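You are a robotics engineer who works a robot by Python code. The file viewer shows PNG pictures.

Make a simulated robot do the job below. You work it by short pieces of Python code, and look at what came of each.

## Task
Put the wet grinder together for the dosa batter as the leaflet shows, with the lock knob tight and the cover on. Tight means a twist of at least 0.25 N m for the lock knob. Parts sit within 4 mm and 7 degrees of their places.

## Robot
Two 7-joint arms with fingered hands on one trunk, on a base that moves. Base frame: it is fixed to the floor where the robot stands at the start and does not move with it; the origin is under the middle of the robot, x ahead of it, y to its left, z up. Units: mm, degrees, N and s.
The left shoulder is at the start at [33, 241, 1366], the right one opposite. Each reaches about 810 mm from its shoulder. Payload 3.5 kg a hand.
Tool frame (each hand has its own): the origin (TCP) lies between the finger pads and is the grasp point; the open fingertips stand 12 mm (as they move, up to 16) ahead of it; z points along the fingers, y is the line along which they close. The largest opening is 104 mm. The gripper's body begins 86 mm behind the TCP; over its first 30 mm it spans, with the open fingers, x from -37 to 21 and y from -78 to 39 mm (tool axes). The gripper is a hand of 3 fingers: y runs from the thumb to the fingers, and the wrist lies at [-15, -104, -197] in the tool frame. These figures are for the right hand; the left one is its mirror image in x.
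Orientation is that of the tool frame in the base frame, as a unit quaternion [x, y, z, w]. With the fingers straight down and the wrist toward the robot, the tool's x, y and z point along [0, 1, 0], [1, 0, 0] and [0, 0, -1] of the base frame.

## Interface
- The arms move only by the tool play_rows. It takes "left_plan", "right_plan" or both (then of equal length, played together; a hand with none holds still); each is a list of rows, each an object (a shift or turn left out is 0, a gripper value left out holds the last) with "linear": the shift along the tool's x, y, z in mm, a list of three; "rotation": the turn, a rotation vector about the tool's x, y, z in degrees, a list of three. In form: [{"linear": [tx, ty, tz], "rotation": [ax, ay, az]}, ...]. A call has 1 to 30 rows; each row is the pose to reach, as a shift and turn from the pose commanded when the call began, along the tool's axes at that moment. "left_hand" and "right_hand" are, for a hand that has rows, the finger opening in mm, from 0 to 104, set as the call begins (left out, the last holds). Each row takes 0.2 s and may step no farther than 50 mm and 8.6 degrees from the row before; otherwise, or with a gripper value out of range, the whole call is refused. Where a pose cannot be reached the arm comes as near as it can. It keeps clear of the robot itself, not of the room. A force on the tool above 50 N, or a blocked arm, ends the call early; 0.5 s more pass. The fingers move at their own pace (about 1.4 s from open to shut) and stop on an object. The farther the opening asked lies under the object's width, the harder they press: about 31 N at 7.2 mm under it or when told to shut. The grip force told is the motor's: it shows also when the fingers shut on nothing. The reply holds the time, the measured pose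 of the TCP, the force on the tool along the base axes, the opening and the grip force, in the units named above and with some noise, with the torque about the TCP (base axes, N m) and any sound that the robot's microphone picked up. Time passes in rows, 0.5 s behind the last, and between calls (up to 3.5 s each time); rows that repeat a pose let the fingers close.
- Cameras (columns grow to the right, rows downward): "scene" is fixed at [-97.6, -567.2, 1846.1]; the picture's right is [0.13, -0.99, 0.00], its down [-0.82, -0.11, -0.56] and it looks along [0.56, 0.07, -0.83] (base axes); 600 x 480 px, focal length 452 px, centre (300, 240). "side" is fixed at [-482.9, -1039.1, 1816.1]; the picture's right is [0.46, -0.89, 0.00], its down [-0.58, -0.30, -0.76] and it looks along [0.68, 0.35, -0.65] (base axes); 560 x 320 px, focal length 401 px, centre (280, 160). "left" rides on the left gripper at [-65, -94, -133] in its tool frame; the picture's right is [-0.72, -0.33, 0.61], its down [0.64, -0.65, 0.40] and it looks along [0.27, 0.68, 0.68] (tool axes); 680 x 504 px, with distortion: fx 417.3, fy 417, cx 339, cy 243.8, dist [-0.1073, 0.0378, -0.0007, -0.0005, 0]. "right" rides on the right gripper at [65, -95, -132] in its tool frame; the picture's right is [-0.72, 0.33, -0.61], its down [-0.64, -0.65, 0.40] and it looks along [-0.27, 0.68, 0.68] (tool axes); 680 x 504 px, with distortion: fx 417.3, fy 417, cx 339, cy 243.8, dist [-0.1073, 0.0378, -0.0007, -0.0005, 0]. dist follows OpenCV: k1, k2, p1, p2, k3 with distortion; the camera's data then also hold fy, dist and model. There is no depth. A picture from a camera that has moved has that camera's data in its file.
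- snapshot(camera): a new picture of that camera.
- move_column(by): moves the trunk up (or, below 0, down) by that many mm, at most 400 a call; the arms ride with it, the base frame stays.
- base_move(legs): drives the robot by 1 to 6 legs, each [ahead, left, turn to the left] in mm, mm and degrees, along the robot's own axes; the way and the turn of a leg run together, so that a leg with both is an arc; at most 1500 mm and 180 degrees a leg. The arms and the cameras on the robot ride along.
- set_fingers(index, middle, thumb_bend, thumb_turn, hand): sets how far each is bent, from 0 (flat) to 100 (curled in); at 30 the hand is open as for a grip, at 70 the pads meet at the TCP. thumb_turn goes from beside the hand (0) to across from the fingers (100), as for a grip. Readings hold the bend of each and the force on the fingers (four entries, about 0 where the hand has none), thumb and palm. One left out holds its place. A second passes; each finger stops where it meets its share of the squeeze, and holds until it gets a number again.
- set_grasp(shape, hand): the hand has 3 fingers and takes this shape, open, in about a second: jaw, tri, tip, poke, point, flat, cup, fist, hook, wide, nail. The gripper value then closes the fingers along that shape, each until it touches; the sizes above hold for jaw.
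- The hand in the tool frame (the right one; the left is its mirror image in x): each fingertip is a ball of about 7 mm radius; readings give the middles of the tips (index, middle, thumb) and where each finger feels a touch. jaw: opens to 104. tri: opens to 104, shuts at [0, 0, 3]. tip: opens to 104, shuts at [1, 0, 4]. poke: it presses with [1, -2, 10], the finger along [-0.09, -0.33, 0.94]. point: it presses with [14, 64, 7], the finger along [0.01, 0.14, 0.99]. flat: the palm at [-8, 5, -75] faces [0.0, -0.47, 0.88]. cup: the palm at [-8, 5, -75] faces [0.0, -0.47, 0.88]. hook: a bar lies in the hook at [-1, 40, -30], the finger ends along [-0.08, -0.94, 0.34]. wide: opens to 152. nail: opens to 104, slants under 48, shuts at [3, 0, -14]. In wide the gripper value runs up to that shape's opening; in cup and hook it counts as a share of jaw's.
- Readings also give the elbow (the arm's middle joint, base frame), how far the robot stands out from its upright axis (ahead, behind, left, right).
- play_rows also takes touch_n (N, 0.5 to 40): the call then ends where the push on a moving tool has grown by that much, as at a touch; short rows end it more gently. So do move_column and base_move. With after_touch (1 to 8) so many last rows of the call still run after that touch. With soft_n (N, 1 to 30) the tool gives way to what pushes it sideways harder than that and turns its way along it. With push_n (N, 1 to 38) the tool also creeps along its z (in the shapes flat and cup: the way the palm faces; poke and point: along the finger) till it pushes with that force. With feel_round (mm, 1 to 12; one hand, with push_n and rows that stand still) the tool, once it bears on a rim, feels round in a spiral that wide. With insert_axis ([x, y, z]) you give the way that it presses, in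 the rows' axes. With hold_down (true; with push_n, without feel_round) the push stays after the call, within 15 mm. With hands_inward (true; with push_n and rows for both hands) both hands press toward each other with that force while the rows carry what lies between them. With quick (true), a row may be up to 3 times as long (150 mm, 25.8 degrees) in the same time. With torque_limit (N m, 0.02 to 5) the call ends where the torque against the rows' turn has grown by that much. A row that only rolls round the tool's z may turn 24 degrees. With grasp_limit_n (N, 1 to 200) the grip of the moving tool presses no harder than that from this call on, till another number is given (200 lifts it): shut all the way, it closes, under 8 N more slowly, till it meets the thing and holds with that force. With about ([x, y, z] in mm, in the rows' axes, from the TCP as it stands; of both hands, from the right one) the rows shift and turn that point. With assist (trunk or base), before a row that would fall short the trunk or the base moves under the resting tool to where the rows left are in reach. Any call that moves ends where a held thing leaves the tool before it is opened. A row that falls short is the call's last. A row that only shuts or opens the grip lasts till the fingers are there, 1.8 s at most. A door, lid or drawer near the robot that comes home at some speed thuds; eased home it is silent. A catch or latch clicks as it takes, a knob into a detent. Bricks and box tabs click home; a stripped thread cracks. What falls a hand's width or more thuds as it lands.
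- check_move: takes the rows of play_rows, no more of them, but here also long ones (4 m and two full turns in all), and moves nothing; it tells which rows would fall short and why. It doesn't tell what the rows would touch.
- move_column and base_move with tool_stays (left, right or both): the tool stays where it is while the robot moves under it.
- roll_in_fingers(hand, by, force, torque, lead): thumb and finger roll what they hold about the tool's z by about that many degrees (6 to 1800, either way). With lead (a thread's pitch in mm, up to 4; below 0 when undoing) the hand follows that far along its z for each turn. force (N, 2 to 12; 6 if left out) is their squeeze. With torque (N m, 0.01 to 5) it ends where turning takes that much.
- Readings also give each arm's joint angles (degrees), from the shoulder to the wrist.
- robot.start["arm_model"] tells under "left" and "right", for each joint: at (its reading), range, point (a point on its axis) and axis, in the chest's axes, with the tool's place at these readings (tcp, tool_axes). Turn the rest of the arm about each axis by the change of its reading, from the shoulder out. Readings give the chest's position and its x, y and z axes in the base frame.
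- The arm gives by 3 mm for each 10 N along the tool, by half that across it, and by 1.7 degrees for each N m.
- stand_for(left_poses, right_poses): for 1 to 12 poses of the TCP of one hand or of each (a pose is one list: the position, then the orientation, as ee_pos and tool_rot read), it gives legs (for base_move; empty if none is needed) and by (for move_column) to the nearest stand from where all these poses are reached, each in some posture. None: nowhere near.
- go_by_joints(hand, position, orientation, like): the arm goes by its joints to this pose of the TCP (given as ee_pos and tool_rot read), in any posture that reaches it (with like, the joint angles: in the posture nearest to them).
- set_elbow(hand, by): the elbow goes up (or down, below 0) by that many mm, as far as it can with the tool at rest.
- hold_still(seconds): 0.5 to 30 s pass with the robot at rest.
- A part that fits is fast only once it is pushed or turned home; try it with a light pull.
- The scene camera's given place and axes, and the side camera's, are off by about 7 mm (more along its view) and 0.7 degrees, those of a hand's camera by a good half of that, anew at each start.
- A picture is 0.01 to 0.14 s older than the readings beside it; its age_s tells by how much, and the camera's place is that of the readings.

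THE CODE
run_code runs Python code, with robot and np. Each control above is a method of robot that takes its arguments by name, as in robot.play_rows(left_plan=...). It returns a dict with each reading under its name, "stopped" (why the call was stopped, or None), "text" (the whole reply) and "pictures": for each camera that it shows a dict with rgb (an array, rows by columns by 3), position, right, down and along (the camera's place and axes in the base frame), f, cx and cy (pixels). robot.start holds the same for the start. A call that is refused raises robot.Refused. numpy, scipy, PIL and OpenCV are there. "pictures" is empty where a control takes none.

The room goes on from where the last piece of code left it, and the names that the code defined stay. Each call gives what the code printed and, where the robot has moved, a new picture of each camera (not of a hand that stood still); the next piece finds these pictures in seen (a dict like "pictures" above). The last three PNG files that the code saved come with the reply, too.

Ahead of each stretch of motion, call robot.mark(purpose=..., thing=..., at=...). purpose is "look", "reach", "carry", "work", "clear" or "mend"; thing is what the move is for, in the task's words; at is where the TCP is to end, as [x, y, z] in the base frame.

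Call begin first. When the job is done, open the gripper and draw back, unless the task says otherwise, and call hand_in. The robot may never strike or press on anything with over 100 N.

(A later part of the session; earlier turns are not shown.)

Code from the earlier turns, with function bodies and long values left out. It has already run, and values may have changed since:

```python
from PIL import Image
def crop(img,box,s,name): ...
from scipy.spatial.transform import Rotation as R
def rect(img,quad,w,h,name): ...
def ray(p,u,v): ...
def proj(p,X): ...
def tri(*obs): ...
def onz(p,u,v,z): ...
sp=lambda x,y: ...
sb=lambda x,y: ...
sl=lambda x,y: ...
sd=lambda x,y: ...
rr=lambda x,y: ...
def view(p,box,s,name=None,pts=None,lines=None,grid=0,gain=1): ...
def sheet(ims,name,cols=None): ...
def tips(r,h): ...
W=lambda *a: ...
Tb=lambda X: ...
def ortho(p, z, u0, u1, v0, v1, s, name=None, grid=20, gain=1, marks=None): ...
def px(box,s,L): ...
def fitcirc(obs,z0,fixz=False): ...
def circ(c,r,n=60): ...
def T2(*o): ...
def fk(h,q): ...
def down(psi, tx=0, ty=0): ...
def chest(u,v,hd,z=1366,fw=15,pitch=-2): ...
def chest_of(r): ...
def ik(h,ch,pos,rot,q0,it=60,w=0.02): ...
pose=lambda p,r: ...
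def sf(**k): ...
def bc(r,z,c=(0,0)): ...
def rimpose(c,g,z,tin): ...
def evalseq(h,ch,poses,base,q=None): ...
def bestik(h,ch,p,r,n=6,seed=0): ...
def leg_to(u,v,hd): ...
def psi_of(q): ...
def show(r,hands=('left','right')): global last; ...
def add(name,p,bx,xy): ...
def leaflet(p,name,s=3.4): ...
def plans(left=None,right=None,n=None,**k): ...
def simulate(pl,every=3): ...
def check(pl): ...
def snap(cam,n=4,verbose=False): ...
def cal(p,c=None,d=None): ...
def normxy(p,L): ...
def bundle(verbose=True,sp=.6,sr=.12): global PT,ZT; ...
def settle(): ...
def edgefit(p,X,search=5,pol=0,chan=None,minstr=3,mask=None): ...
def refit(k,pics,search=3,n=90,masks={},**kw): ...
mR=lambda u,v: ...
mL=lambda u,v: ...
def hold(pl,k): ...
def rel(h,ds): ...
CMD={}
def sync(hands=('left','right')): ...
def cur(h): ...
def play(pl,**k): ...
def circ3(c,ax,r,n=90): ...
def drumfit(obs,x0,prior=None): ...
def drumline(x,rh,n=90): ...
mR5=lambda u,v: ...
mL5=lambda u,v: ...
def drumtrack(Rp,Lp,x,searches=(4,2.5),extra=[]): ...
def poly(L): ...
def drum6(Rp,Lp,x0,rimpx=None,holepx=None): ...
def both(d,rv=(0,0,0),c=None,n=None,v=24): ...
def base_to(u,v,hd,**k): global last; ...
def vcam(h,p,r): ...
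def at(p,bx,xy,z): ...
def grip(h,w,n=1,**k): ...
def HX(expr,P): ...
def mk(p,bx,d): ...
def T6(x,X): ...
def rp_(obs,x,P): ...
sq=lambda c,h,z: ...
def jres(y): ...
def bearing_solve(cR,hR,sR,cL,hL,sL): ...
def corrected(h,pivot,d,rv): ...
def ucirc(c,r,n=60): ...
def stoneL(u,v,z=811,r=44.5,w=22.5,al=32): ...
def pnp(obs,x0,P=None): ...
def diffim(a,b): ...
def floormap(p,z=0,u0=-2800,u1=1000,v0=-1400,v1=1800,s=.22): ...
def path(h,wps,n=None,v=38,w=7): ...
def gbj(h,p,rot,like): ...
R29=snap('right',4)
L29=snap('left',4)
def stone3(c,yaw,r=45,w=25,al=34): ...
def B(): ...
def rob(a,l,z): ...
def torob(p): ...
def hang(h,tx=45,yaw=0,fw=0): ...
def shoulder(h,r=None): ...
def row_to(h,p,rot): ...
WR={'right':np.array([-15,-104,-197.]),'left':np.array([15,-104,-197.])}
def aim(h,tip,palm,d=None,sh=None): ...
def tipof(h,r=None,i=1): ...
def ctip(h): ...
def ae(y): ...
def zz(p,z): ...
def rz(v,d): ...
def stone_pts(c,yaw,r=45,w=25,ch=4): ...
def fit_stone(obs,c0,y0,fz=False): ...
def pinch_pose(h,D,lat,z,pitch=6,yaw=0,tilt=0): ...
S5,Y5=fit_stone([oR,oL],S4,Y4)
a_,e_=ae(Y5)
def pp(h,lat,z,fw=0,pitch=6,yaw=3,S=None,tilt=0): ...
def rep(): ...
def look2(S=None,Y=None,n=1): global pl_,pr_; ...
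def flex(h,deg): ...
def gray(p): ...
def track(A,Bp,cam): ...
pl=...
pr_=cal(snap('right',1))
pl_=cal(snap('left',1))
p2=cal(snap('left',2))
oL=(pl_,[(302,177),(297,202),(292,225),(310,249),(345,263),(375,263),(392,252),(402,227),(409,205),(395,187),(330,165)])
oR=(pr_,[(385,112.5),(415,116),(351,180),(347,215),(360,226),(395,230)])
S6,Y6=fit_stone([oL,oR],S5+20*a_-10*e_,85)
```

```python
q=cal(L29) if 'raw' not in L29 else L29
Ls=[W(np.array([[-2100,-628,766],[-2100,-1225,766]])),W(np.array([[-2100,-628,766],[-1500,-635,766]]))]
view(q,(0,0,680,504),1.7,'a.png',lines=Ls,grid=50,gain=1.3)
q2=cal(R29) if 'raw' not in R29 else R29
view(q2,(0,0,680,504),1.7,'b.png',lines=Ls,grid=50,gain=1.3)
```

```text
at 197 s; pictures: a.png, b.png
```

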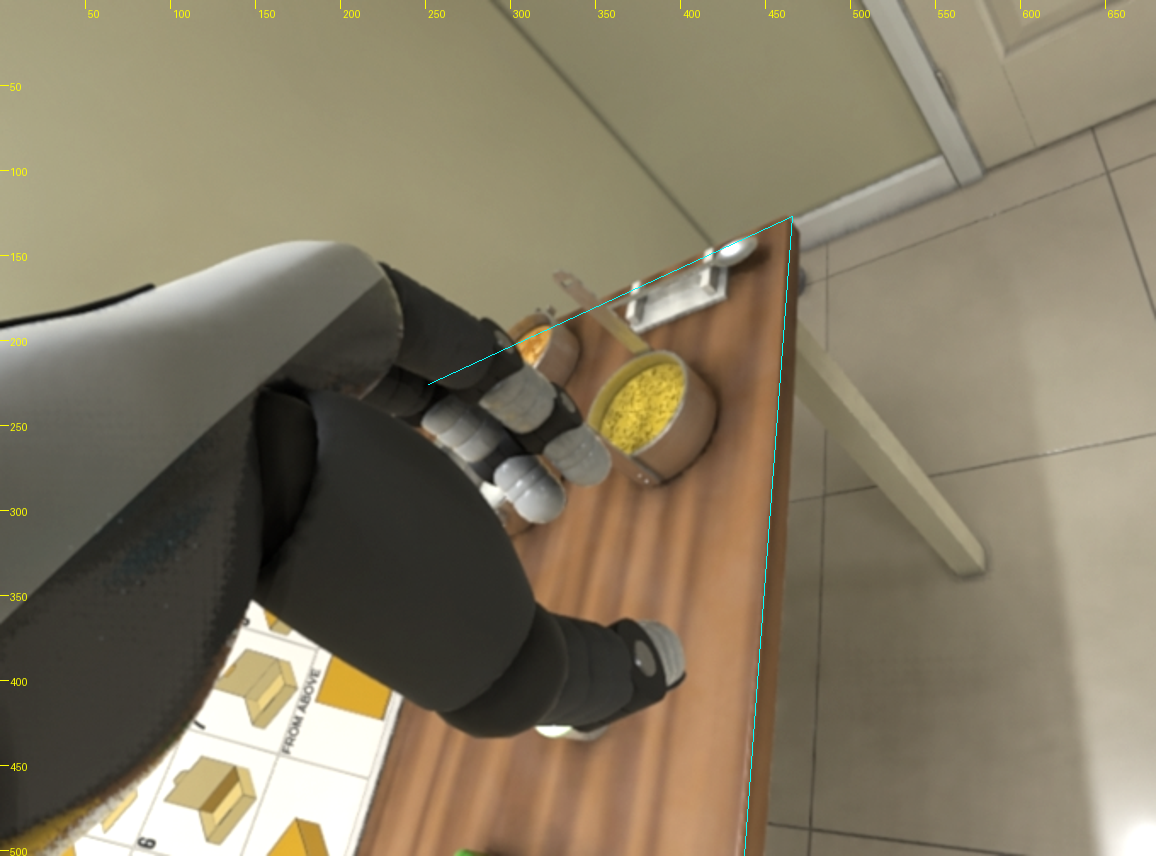

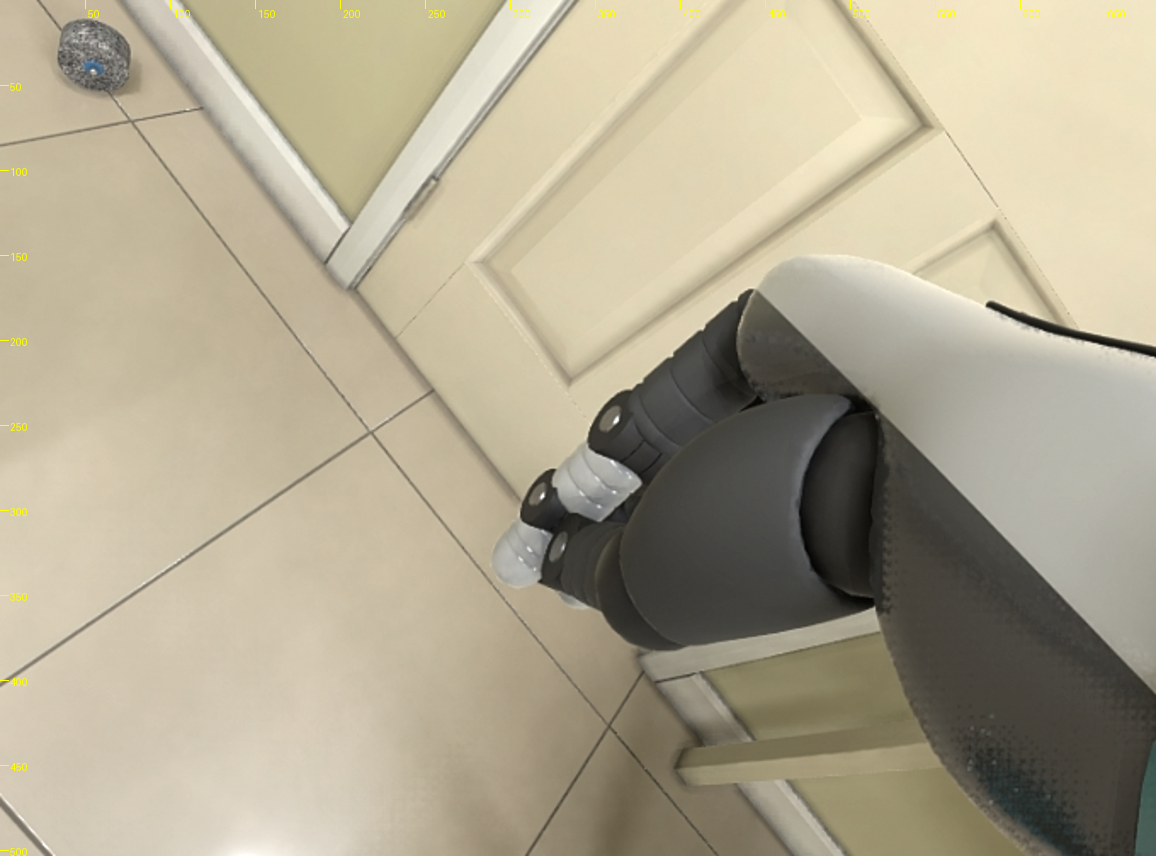

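```python
IT={'right':np.array([11.2,96.5,-24.8]),'left':np.array([-11.8,96.5,-24.8])}
for D,z,pt in [(250,68,8),(255,68,8),(255,68,6),(260,68,6),(260,68,8),(265,68,5),(265,68,7),(260,66,7)]:
    t=robot.check_move(**{h+'_plan':[row_to(h,*pinch_pose(h,D+10,50,110,pt,1.5)),row_to(h,*pinch_pose(h,D,30,z,pt,1.5))] for h in('left','right')})['text']
    p,rot=pinch_pose('right',D,30,z,pt,1.5); wr=p+Tb(rot.apply(WR['right']))
    print(D,z,pt,torob(p+Tb(rot.apply(IT['right']))),round(np.linalg.norm(wr-rob(186,-240.5,895.4)),1),[l[:120] for l in t.split('\n') if 'fingertips' not in l])
```

```text
250 68 8 [273.2 -32.   77.7] 584.1 ["left hand would fall short: row 2 (row 2: the arm would meet the robot's body; short by 19.0 mm and 1.0 degrees; no clea", "right hand would fall short: row 2 (row 2: the arm would meet the robot's body; short by 17.0 mm and 0.0 degrees; no cle"]
255 68 8 [278.1 -32.   77.8] 584.4 ['left hand would fall short: row 2 (row 2: the arm is stretched; short by 6.0 mm and 0.0 degrees; no clear posture reache', 'right hand would fall short: row 2 (row 2: the arm is stretched; short by 4.0 mm and 0.0 degrees; no clear posture reach']
255 68 6 [277.8 -32.   78.6] 582.8 ["left hand would fall short: row 2 (row 2: the arm would meet the robot's body; short by 23.0 mm and 1.0 degrees; no clea", "right hand would fall short: row 2 (row 2: the arm would meet the robot's body; short by 23.0 mm and 1.0 degrees; no cle"]
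260 68 6 [282.7 -32.   78.8] 583.2 ["left hand would fall short: row 2 (row 2: the arm would meet the robot's body; short by 17.0 mm and 0.0 degrees; no clea", "right hand would fall short: row 2 (row 2: the arm would meet the robot's body; short by 15.0 mm and 0.0 degrees; no cle"]
260 68 8 [283.1 -32.   78. ] 584.9 ['left hand would fall short: row 2 (row 2: the arm is stretched; short by 4.0 mm and 0.0 degrees; no clear posture reache', 'right hand would fall short: row 2 (row 2: the arm is stretched; short by 4.0 mm and 0.0 degrees; no clear posture reach']
265 68 5 [287.4 -32.   79.3] 583.0 ["left hand would fall short: row 2 (row 2: the arm would meet the robot's body; short by 15.0 mm and 0.0 degrees; no clea", 'right hand would fall short: row 2 (row 2: the arm is stretched; short by 12.0 mm and 0.0 degrees; no clear posture reac']
265 68 7 [287.8 -32.   78.5] 584.4 ['left hand would fall short: row 2 (row 2: the arm is stretched; short by 4.0 mm and 0.0 degrees; no clear posture reache', 'right hand would fall short: row 2 (row 2: the arm is stretched; short by 4.0 mm and 0.0 degrees; another posture of the']
260 66 7 [282.9 -32.   76.4] 585.9 ['left hand would fall short: row 2 (row 2: the arm is stretched; short by 6.0 mm and 0.0 degrees; no clear posture reache', 'right hand would fall short: row 2 (row 2: the arm is stretched; short by 6.0 mm and 0.0 degrees; no clear posture reach']
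at 197 s; pictures: scene, side
```

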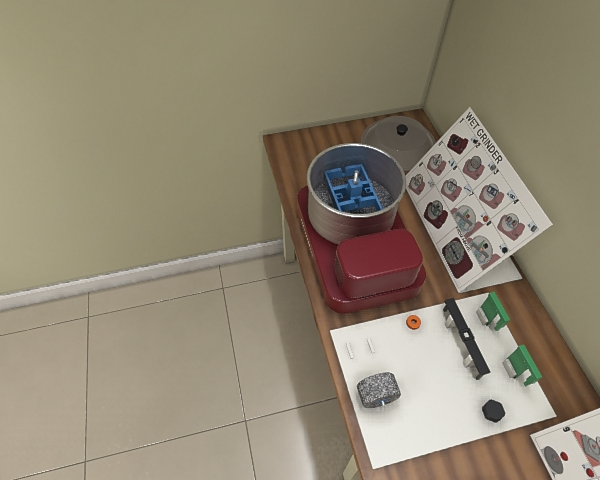

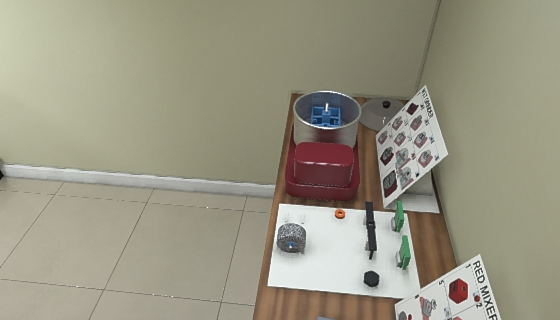

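```python
a_,e_=ae(Y6); tgt=S6+277*e_
print(leg_to(tgt[0],tgt[1],Y6-270))
r=base_to(tgt[0],tgt[1],Y6-270); print(r['stands out'],torob(S6))
pr_=cal(snap('right',2)); pl_=cal(snap('left',2))
A=view(pl_,(240,130,400,300),4,lines=stone3(S6,Y6),gain=1.5,grid=10); Bm=view(pr_,(280,130,440,300),4,lines=stone3(S6,Y6),gain=1.5,grid=10)
im=Image.new('RGB',(A.width*2,A.height)); im.paste(A,(0,0)); im.paste(Bm,(A.width,0)); im.save('a.png')
```

```text
[13.921057482820382, 244.15282775484093, -54.77055119892037]
t 200.1 stopped: None | base [-2391.9  -836.3] -184.9 chest [-2559.9  -824.4   904.5] pitch 28.3
  left [-2684.7  -811.4   227.3] psi -85.3 lean [ 2.9 52.2] F [-0.1  0.  -0.5] M [0.02, 0.024, -0.01] w 0.0 g 0.1
     q [ 19.  15. -52.  69.  35. -34. 122.] elbow [-2573. -1117.   601.] ff [0.1, 0.0, 0.1, 0.1, 0.0, 0.0]
  right [-2686.2  -811.1   230.1] psi 81.3 lean [ -7.  -52.9] F [ 0.2  0.6 -0.3] M [0.004, -0.045, -0.01] w 96.1 g 0.1
     q [ 19.  15. -52.  68.  42. -29. 113.] elbow [-2518.  -527.   601.] ff [0.1, 0.0, 0.0, 0.0, 0.1, 0.0]
  >> stops so far: 1, the hardest at 54 N
[383.0, 240.0, 373.0, 376.0] [278.9   2.4  45. ]
at 200 s; pictures: scene, right, left, side, a.png
```

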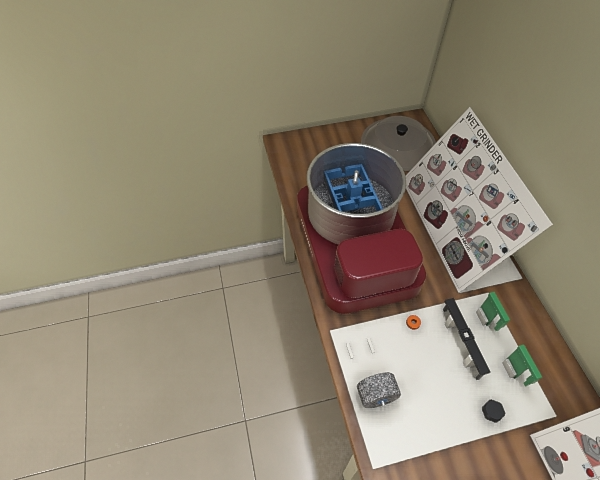

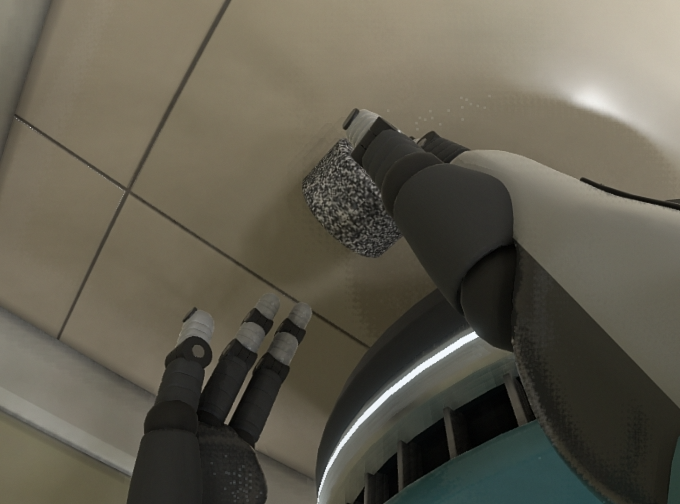

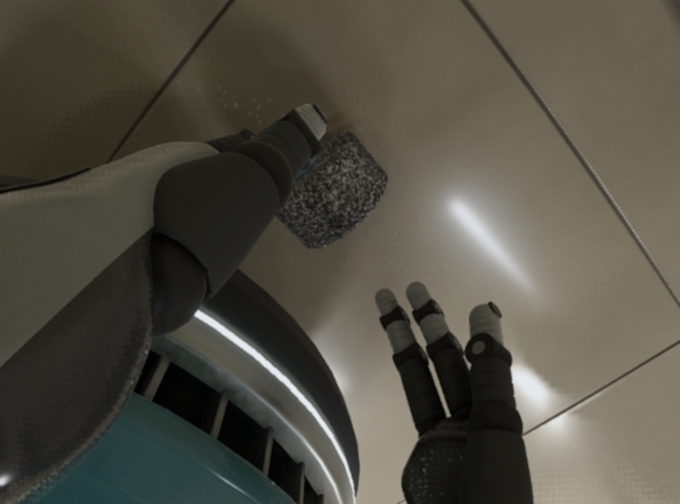

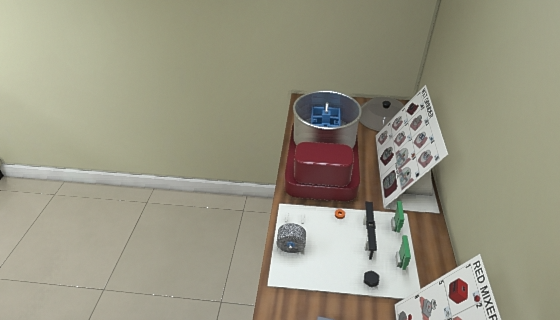

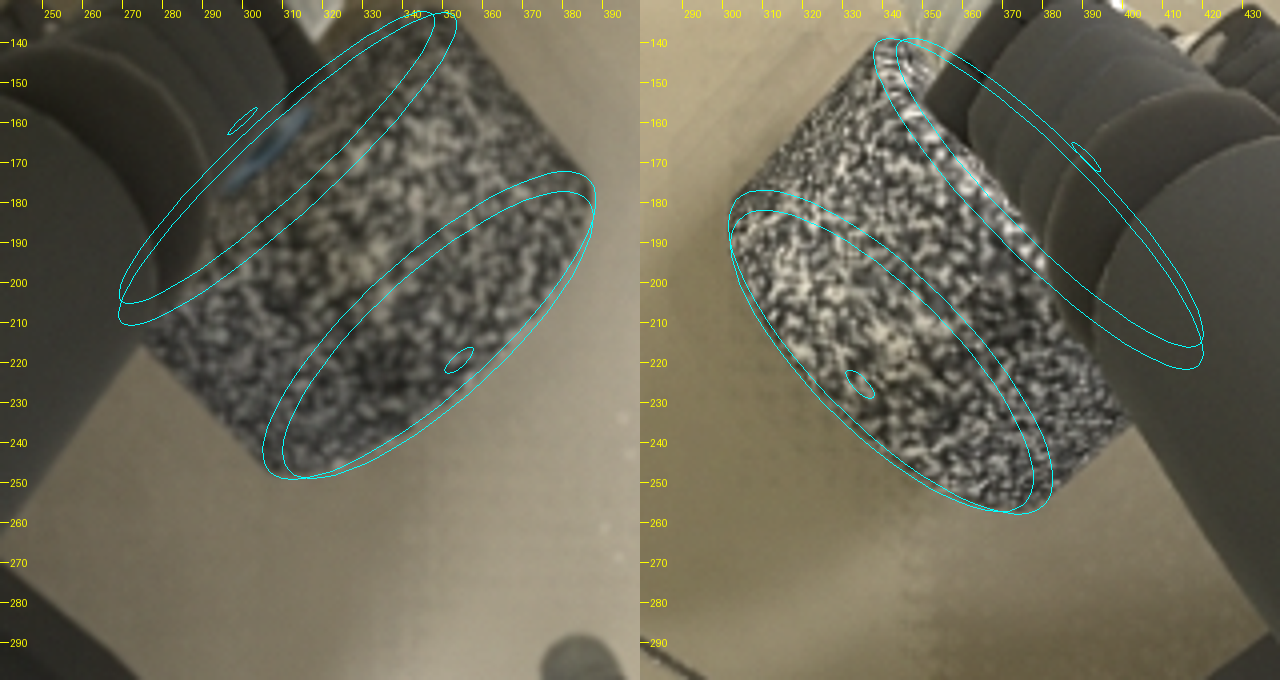

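```python
sync()
S5,Y5=S6.copy(),Y6; a_,e_=ae(Y5)
kw=dict(fw=-14,pitch=8,yaw=1.5)
pl=plans(left=[pp('left',47,100,**kw),pp('left',38,68,**kw)],right=[pp('right',47,100,**kw),pp('right',38,68,**kw)],v=16); check(pl)
r=play(hold(pl,1)); rep(); look2()
```

```text
cmd left [-2685.7  -811.6   227.4] -85.31 [2.82, 52.13]
cmd right [-2686.5  -811.5   229.2] 81.4 [-7.02, -52.91]
every row is in reach
left fingertips at the last pose, as now bent (base frame): [[-2181.0, -1781.0, 79.0], [-2159.0, -1774.0, 69.0], [-2208.0, -1793.0, 122.0]]
right fingertips at the last pose, as now bent (base frame): [[-2203.0, -1705.0, 79.0], [-2181.0, -1699.0, 69.0], [-2234.0, -1711.0, 122.0]]
t 202.0 stopped: None | base [-2391.9  -836.5] -184.9 chest [-2559.8  -824.7   904.4] pitch 28.4
  left [-2669.6  -789.3   156.2] psi -87.3 lean [ 4.6 51.2] F [-0.4 -0.  -0.7] M [0.009, -0.004, 0.0] w 0.0 g 0.0
     q [ 31.  -5. -55.  21.  72. -17.  79.] elbow [-2625. -1008.   598.] ff [0.0, 0.1, 0.0, 0.0, 0.1, 0.0]
  right [-2673.8  -839.7   154.6] psi 77.5 lean [ -4.3 -51.3] F [ 0.3 -0.   0.5] M [-0.032, 0.002, -0.02] w 96.1 g 0.0
     q [ 33.  -9. -47.  13.  78. -17.  64.] elbow [-2607.  -649.   602.] ff [0.0, 0.0, 0.0, 0.1, 0.0, 0.0]
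  >> left joints allow a turn about the tool's z of: [0.0, 0.0]
  >> right joints allow a turn about the tool's z of: [0.0, 0.0]
  >> stops so far: 1, the hardest at 54 N
left mid a,fw,z -37.9 -14.6 70.4 idx -38.5 8.4 80.8 [[-12.4, 95.4, -24.2], [10.0, 105.8, -19.1]] [0.0, 0.0, 70.0, 0.0] F a,fw,z [-0.1, 0.4, -0.7]
right mid a,fw,z 39.7 -13.8 69.2 idx 40.6 8.8 79.5 [[12.5, 95.8, -25.9], [-9.5, 105.9, -20.4]] [1.0, 0.0, 32.0, 0.0] F a,fw,z [0.0, -0.3, 0.5]
[]
at 202 s; pictures: scene, right, left, side, a.png
```

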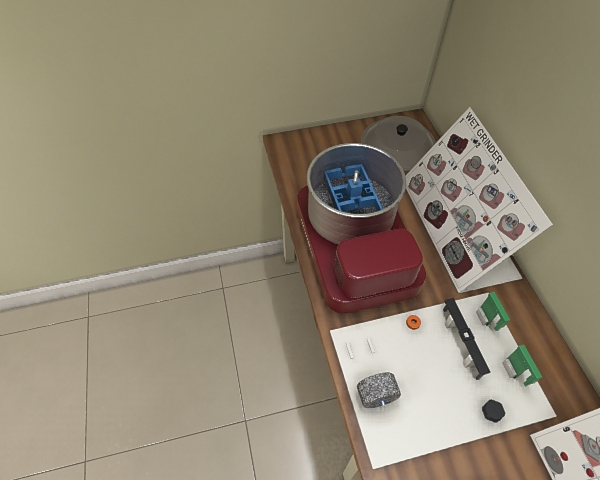

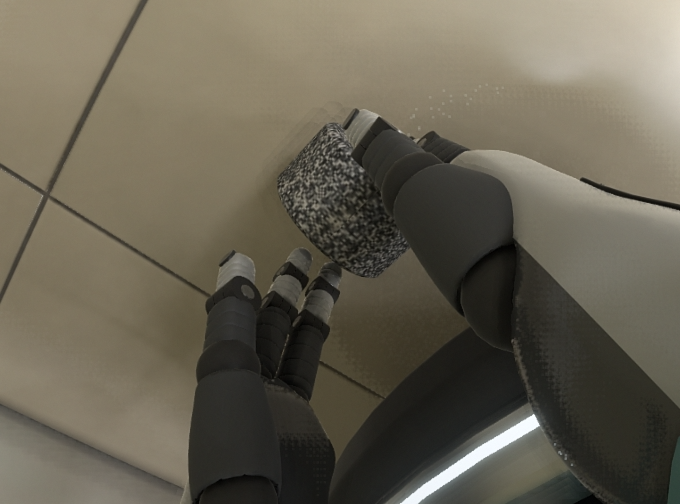

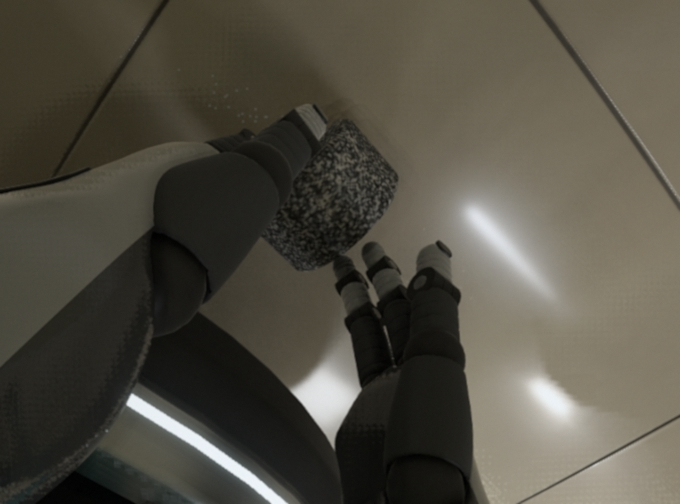

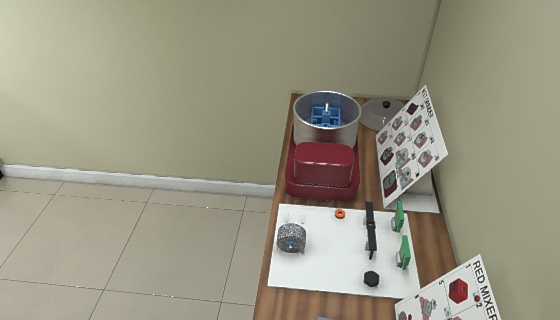

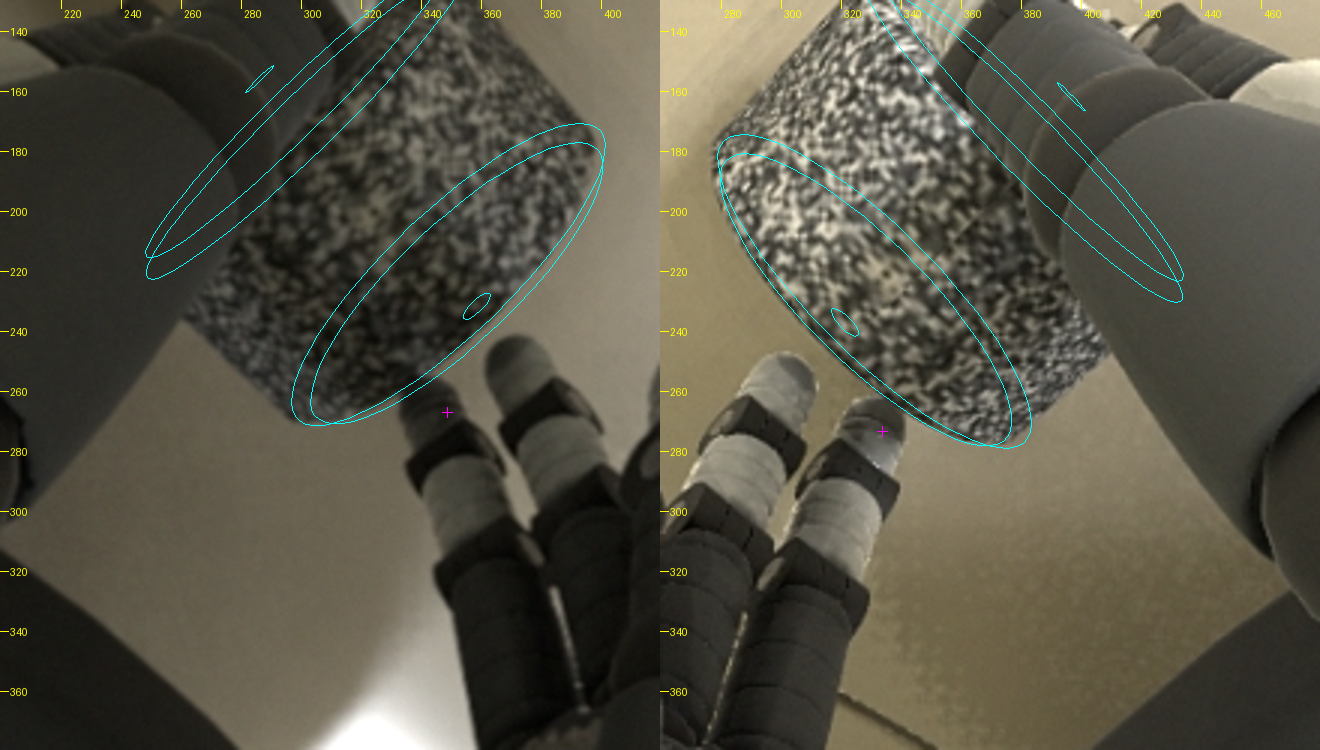

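```python
def flexp(h,pr,deg):
    s=1 if h=='left' else -1; p,rot=pr; wr=p+Tb(rot.apply(WR[h])); Rv=R.from_rotvec(W(s*deg*e_),degrees=True)
    return wr+Tb(Rv.apply(W(p-wr))),Rv*rot
w={h:[pp(h,32,68.5,**kw),pp(h,26,69.5,**kw),flexp(h,pp(h,26,69.5,**kw),4.2)] for h in('left','right')}
pl=plans(**w,n=12); check(pl)
r=play(hold(pl,2),touch_n=30); rep(); look2()
```

```text
right hand would fall short: row 5, 6, 7, 8, 9, 10, 11, 12 (row 5: the arm is stretched; short by 4.0 mm and 0.0 degrees; no clear posture reaches the last pose from here; with assist the robot looks for a place from which the rows are in reach)
left fingertips at the last pose, as now bent (base frame): [[-2189.0, -1752.0, 86.0], [-2168.0, -1744.0, 76.0], [-2216.0, -1767.0, 129.0]]
right fingertips at the last pose, as now bent (base frame): [[-2194.0, -1734.0, 86.0], [-2172.0, -1729.0, 76.0], [-2226.0, -1737.0, 129.0]]
t 204.9 stopped: None | base [-2391.9  -836.5] -184.9 chest [-2559.7  -824.7   904.6] pitch 28.3
  left [-2668.   -778.5   156.4] psi -87.7 lean [ 4.5 50.9] F [-1.  -3.1  0.4] M [-0.277, 0.034, -0.02] w 0.0 g 0.0
     q [ 33.  -9. -55.  14.  78. -15.  73.] elbow [-2632.  -988.   605.] ff [1.5, 1.9, 0.1, 0.0, 0.0, 0.0]
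  right [-2674.7  -850.9   155.5] psi 77.5 lean [ -4.2 -50.9] F [0.1 1.9 0.7] M [0.253, -0.014, 0.02] w 96.1 g 0.1
     q [ 34. -12. -40.   9.  72. -16.  63.] elbow [-2613.  -659.   608.] ff [1.1, 1.3, 0.1, 0.1, 0.1, 0.0]
  >> right hand out of reach, approached as far as the arm can: row 5 (row 5: the arm is stretched; short by 3.0 mm and 0.0 degrees)
  >> left joints allow a turn about the tool's z of: [0.0, 0.0]
  >> right joints allow a turn about the tool's z of: [0.0, 0.0]
  >> stops so far: 1, the hardest at 54 N
cmd left [-2669.7  -776.1   156.8] -87.74 [4.55, 51.19]
cmd right [-2674.3  -850.7   157.1] 77.86 [-4.21, -51.04]
left mid a,fw,z -30.1 -15.1 69.9 idx -30.2 7.5 80.9 [[-12.1, 96.9, -25.3], [9.9, 108.0, -20.3]] [0.0, 0.0, 70.0, 0.0] F a,fw,z [-3.2, 0.7, 0.4]
right mid a,fw,z 30.3 -15.9 69.9 idx 30.7 7.6 80.0 [[11.7, 97.2, -25.4], [-11.2, 107.4, -20.3]] [0.0, 0.0, 32.0, 0.0] F a,fw,z [1.9, 0.1, 0.7]
['left_touch: [[-12.1, 94.9, -20.8], [11.1, 105.0, -16.2], -]', 'right_touch: [[11.5, 94.8, -20.6], [-11.0, 104.1, -14.5], -]']
at 205 s; pictures: scene, right, left, side, a.png
```

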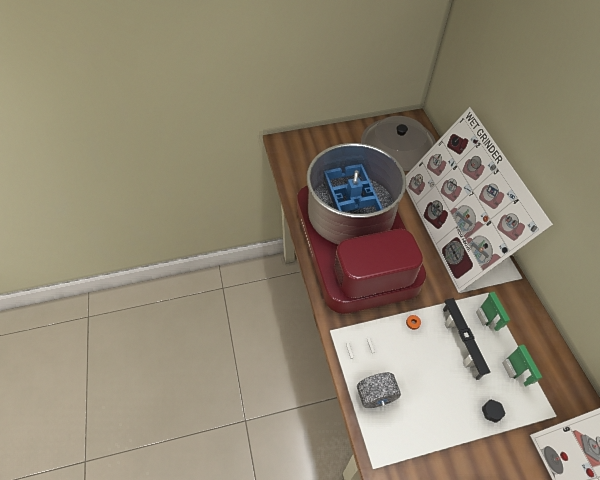

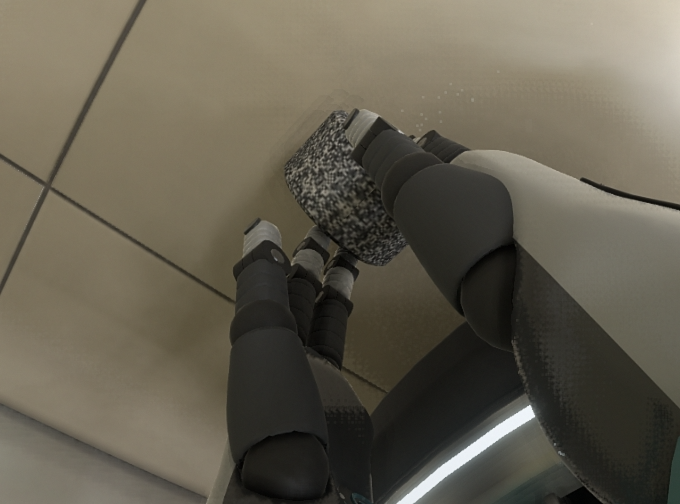

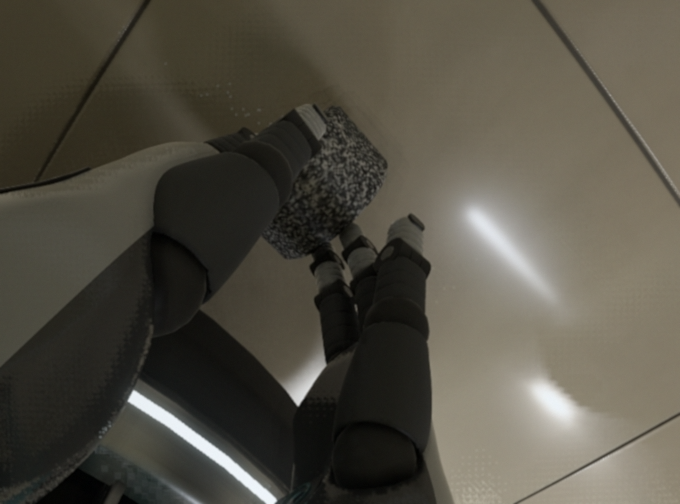

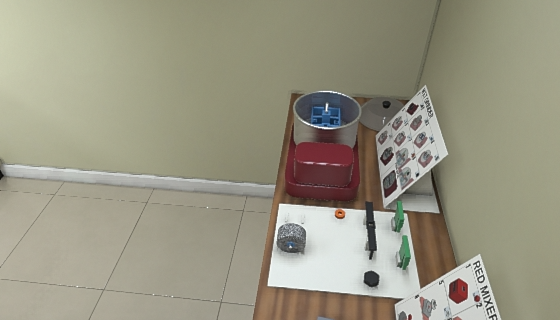

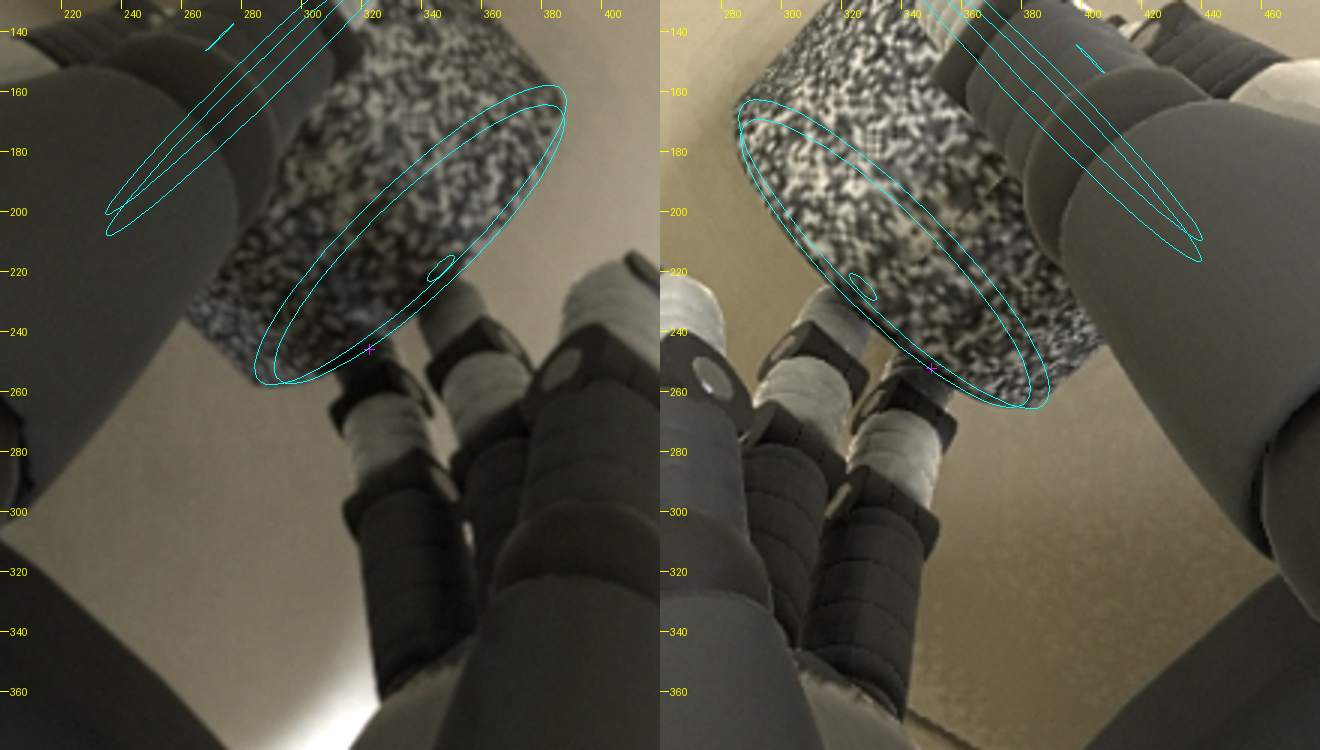

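```python
print([((ctip(h)-S5)@a_,ctip(h)[2]) for h in CMD])
pl=plans(left=[flex('left',4.1)],right=[flex('right',4.3)],n=8); check(pl)
r=play(hold(pl,2),touch_n=30); rep(); look2()
```

```text
[(np.float64(-24.291685808748003), np.float64(70.20871460931214)), (np.float64(27.77255932942126), np.float64(71.00525693684774))]
right hand would fall short: row 4, 6, 7, 8 (row 4: the arm would meet the robot's body; short by 5.0 mm and 1.0 degrees; no clear posture reaches the last pose from here; with assist the robot looks for a place from which the rows are in reach)
left fingertips at the last pose, as now bent (base frame): [[-2189.0, -1753.0, 86.0], [-2167.0, -1745.0, 75.0], [-2216.0, -1766.0, 129.0]]
right fingertips at the last pose, as now bent (base frame): [[-2193.0, -1732.0, 87.0], [-2170.0, -1727.0, 77.0], [-2225.0, -1736.0, 131.0]]
t 206.2 stopped: None | base [-2391.9  -836.5] -184.9 chest [-2559.7  -824.7   904.8] pitch 28.3
  left [-2669.1  -775.7   158.3] psi -87.4 lean [ 4.7 51.3] F [-1.  -9.3  0.6] M [-0.734, 0.075, -0.07] w 0.0 g 0.0
     q [ 34. -10. -52.  11.  83. -16.  65.] elbow [-2638.  -985.   606.] ff [4.0, 4.7, 0.1, 0.0, 0.1, 0.1]
  right [-2674.   -850.6   156.3] psi 78.4 lean [ -4.2 -50.8] F [-0.3  5.5 -1.1] M [0.422, 0.005, 0.05] w 0.0 g 0.0
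     q [ 32. -11. -42.  12.  68. -16.  69.] elbow [-2605.  -652.   605.] ff [3.6, 2.5, 0.0, 0.0, 0.1, 0.1]
  >> right hand out of reach, approached as far as the arm can: row 4 (row 4: the arm would meet the robot's body; short by 5.0 mm and 1.0 degrees)
  >> left joints allow a turn about the tool's z of: [0.0, 0.0]
  >> right joints allow a turn about the tool's z of: [0.0, 0.0]
  >> stops so far: 1, the hardest at 54 N
cmd left [-2669.2  -770.1   161.7] -87.11 [4.61, 52.08]
cmd right [-2674.5  -853.2   159.2] 77.68 [-4.23, -51.4]
left mid a,fw,z -26.9 -15.0 71.0 idx -26.6 9.2 81.4 [[-12.4, 97.3, -25.5], [11.1, 108.2, -21.2]] [0.0, 0.0, 70.0, 0.0] F a,fw,z [-9.3, 0.1, 0.6]
right mid a,fw,z 31.2 -15.3 71.4 idx 31.0 7.1 80.4 [[11.2, 97.6, -25.0], [-10.8, 106.8, -21.0]] [0.0, 0.0, 32.0, 0.0] F a,fw,z [5.4, 0.8, -1.1]
['left_touch: [[-12.4, 95.4, -22.1], [10.7, 106.1, -18.3], -]', 'right_touch: [[10.6, 95.3, -20.9], [-11.1, 103.8, -16.0], -]']
at 206 s; pictures: scene, right, side, a.png
```

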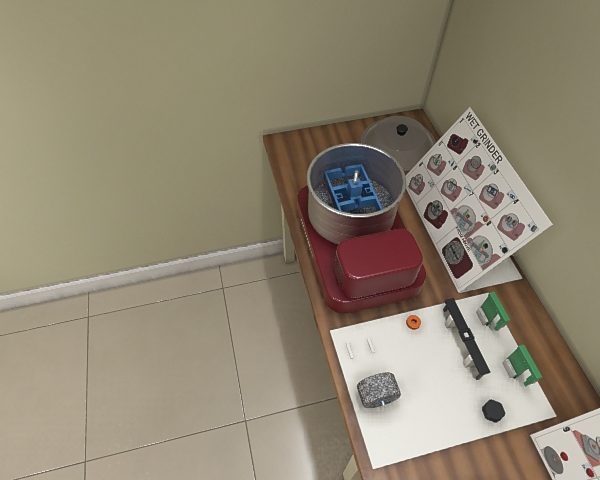

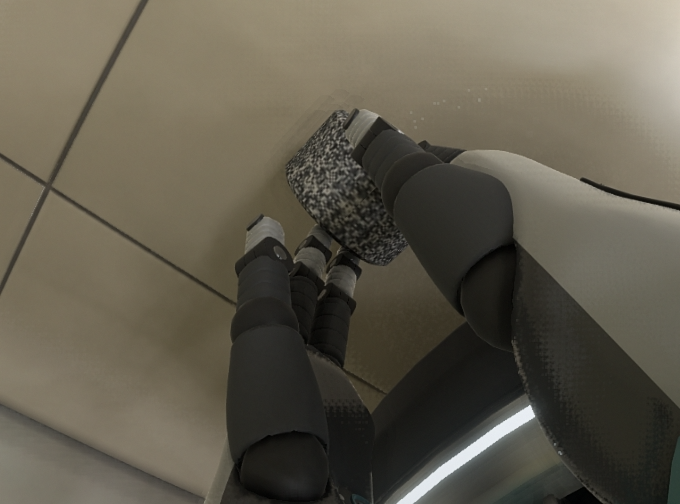

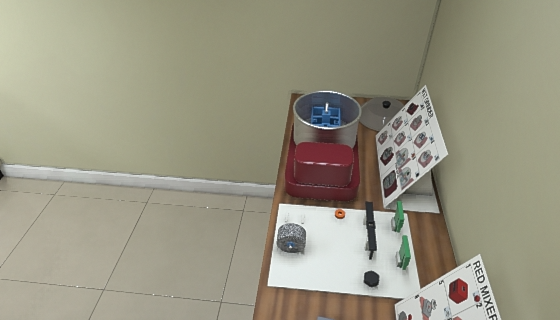

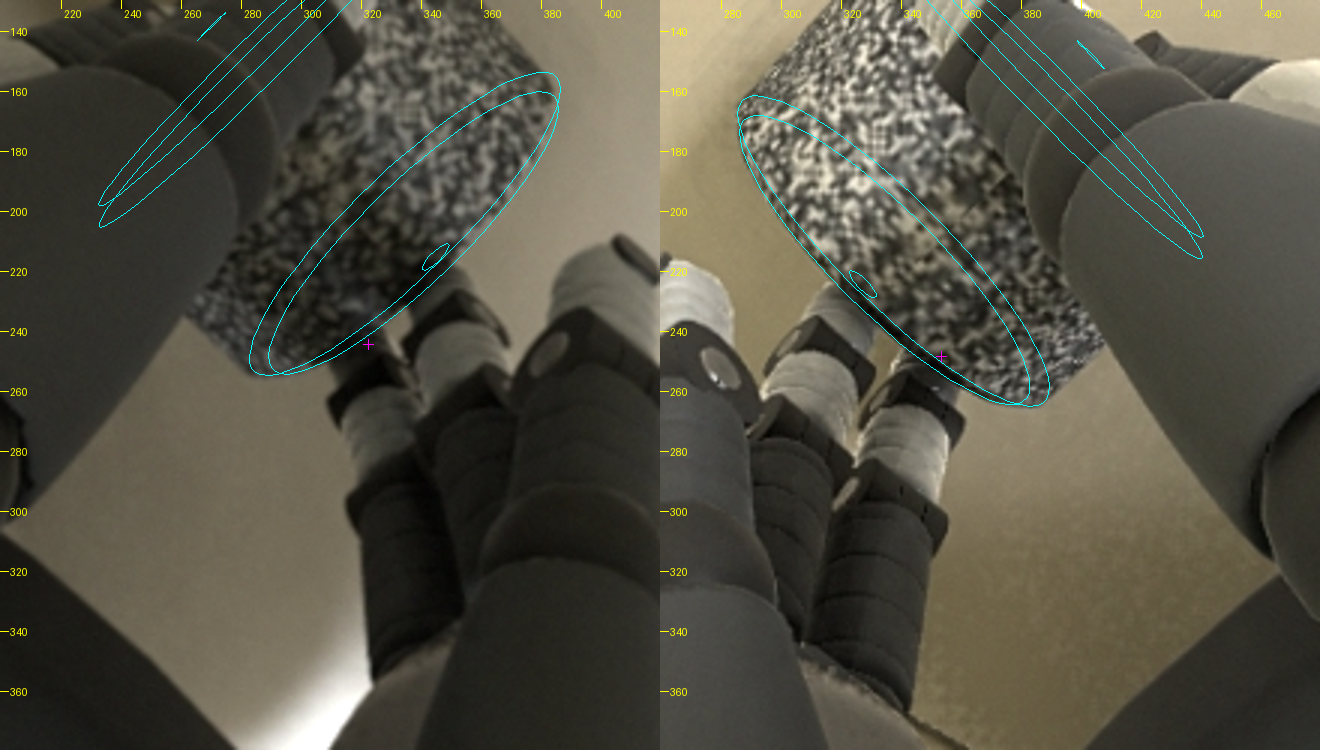

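```python
print([(round((ctip(h)-S5)@a_,1),round(-(ctip(h)-S5)@e_,1),round(ctip(h)[2],1)) for h in CMD])
def sq(h,lat0,z,fw,pitch,deg): return flexp(h,pp(h,lat0,z,fw=fw,pitch=pitch,yaw=1.5),deg)
for lat0,z,fw,pt,deg in [(26,70.5,-14,8,4.2),(26,71,-14,9,4.2),(26,71,-12,8,4.2),(26,71,-12,9,4.2),(26,72,-12,9,4.2),(28,70.5,-12,9,4.6),(26,72,-10,8,4.2)]:
    pl=plans(**{h:[sq(h,lat0,z,fw,pt,deg)] for h in CMD},n=6)
    t=robot.check_move(**pl)['text']; print(lat0,z,fw,pt,deg,[l[:140] for l in t.split('\n') if 'fingertips' not in l])
```

```text
[(np.float64(-15.1), np.float64(-14.1), np.float64(72.9)), (np.float64(24.0), np.float64(-15.7), np.float64(72.3))]
26 70.5 -14 8 4.2 ['every row is in reach']
26 71 -14 9 4.2 ['every row is in reach']
26 71 -12 8 4.2 ['every row is in reach']
26 71 -12 9 4.2 ['right hand would fall short: row 5 (row 5: the arm is stretched; short by 3.0 mm and 1.0 degrees; no clear posture reaches the last pose fro']
26 72 -12 9 4.2 ['every row is in reach']
28 70.5 -12 9 4.6 ['right hand would fall short: row 5 (row 5: the arm is stretched; short by 3.0 mm and 1.0 degrees; no clear posture reaches the last pose fro']
26 72 -10 8 4.2 ['every row is in reach']
at 206 s; pictures: scene, side
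```

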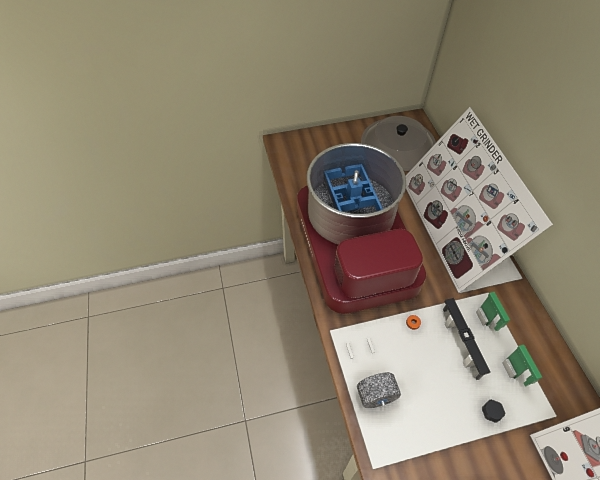

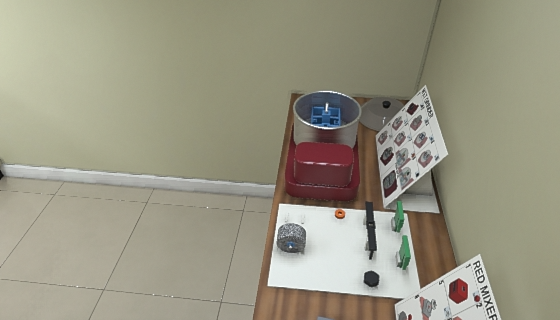

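```python
pl=plans(**{h:[sq(h,26,71.5,-13,8,4.2)] for h in CMD},n=6)
t=robot.check_move(**pl)['text']; print(t.split('\n')[0])
if t.startswith('every'):
    r=play(hold(pl,1)); rep()
    if min(sum(r[h+'_finger forces'][:2]) for h in CMD)>16 and min(min(r[h+'_finger forces'][:2]) for h in CMD)>5:
        pl=both(-6*e_+[0,0,12],n=7); t=robot.check_move(**pl)['text']; print(t.split('\n')[0])
        r=play(hold(pl,2)); rep()
        G0={c:cal(snap(c,1)) for c in CMD}
look2(S5-7*e_+[0,0,11])
```

```text
every row is in reach
t 208.1 stopped: None | base [-2391.9  -836.5] -184.9 chest [-2560.1  -824.7   904.5] pitch 28.4
  left [-2671.4  -779.2   157.1] psi -88.3 lean [ 4.8 51.7] F [ -1.4 -17.7  -4.9] M [-1.204, 0.165, -0.15] w 0.0 g 0.1
     q [ 33.  -8. -56.  15.  85. -16.  67.] elbow [-2635.  -992.   603.] ff [7.8, 10.2, 0.0, 0.1, 0.1, 0.1]
  right [-2676.   -852.1   159.7] psi 77.2 lean [ -4.  -51.8] F [ 1.1 19.1 -3.9] M [1.289, -0.166, 0.02] w 0.0 g 0.0
     q [ 34. -12. -38.  10.  76. -18.  58.] elbow [-2611.  -655.   605.] ff [9.0, 9.2, 0.1, 0.0, 0.0, 0.1]
  >> left joints allow a turn about the tool's z of: [0.0, 0.0]
  >> right joints allow a turn about the tool's z of: [0.0, 0.0]
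  >> stops so far: 1, the hardest at 54 N
left mid a,fw,z -30.1 -12.1 70.1 idx -29.6 12.1 79.2 [[-12.4, 97.6, -26.0], [11.3, 107.3, -22.6]] [0.0, 0.0, 70.0, 0.0] F a,fw,z [-17.8, -0.2, -4.9]
right mid a,fw,z 28.7 -13.6 70.5 idx 29.8 10.2 80.8 [[12.8, 99.4, -28.2], [-10.4, 109.6, -22.5]] [0.0, 0.0, 32.0, 0.0] F a,fw,z [19.2, 0.6, -3.9]
['left_touch: [[-11.9, 93.8, -21.5], [11.1, 107.0, -20.0], -]', 'right_touch: [[12.8, 97.1, -23.6], [-10.5, 107.0, -19.3], -]']
every row is in reach
t 210.4 stopped: None | base [-2391.9  -836.5] -184.9 chest [-2560.2  -824.7   904.3] pitch 28.4
  left [-2677.   -780.1   167.5] psi -86.7 lean [ 5.  51.5] F [ -2.  -18.9  -3.8] M [-1.373, 0.092, -0.13] w 95.8 g 0.0
     q [ 34.   0. -72.  31.  67. -16. 102.] elbow [-2633. -1033.   598.] ff [8.1, 11.8, 0.0, 0.0, 0.0, 0.0]
  right [-2681.3  -848.6   167.9] psi 77.7 lean [ -3.7 -51.7] F [ 1.3 20.2 -3. ] M [1.404, -0.093, 0.11] w 0.0 g 0.3
     q [ 30.  -2. -59.  31.  59. -20.  97.] elbow [-2586.  -614.   595.] ff [9.3, 10.6, 0.0, 0.0, 0.0, 0.0]
  >> left joints allow a turn about the tool's z of: [0.0, -10.0]
  >> right joints allow a turn about the tool's z of: [10.0, 0.0]
  >> stops so far: 1, the hardest at 54 N
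left mid a,fw,z -28.3 -7.7 80.7 idx -29.2 14.8 90.5 [[-10.8, 96.2, -24.0], [11.1, 106.1, -18.8]] [1.0, 0.0, 70.0, 0.0] F a,fw,z [-19.0, 0.3, -3.8]
right mid a,fw,z 29.9 -6.8 79.9 idx 29.6 16.2 91.3 [[12.7, 96.2, -25.4], [-9.6, 107.8, -20.4]] [0.0, 0.0, 32.0, 0.0] F a,fw,z [20.3, 0.5, -3.0]
['left_touch: [[-11.0, 93.5, -20.4], [10.9, 104.0, -14.5], -]', 'right_touch: [[12.2, 94.5, -21.1], [-10.3, 104.5, -15.8], -]']
at 210 s; pictures: scene, right, left, side, a.png
```

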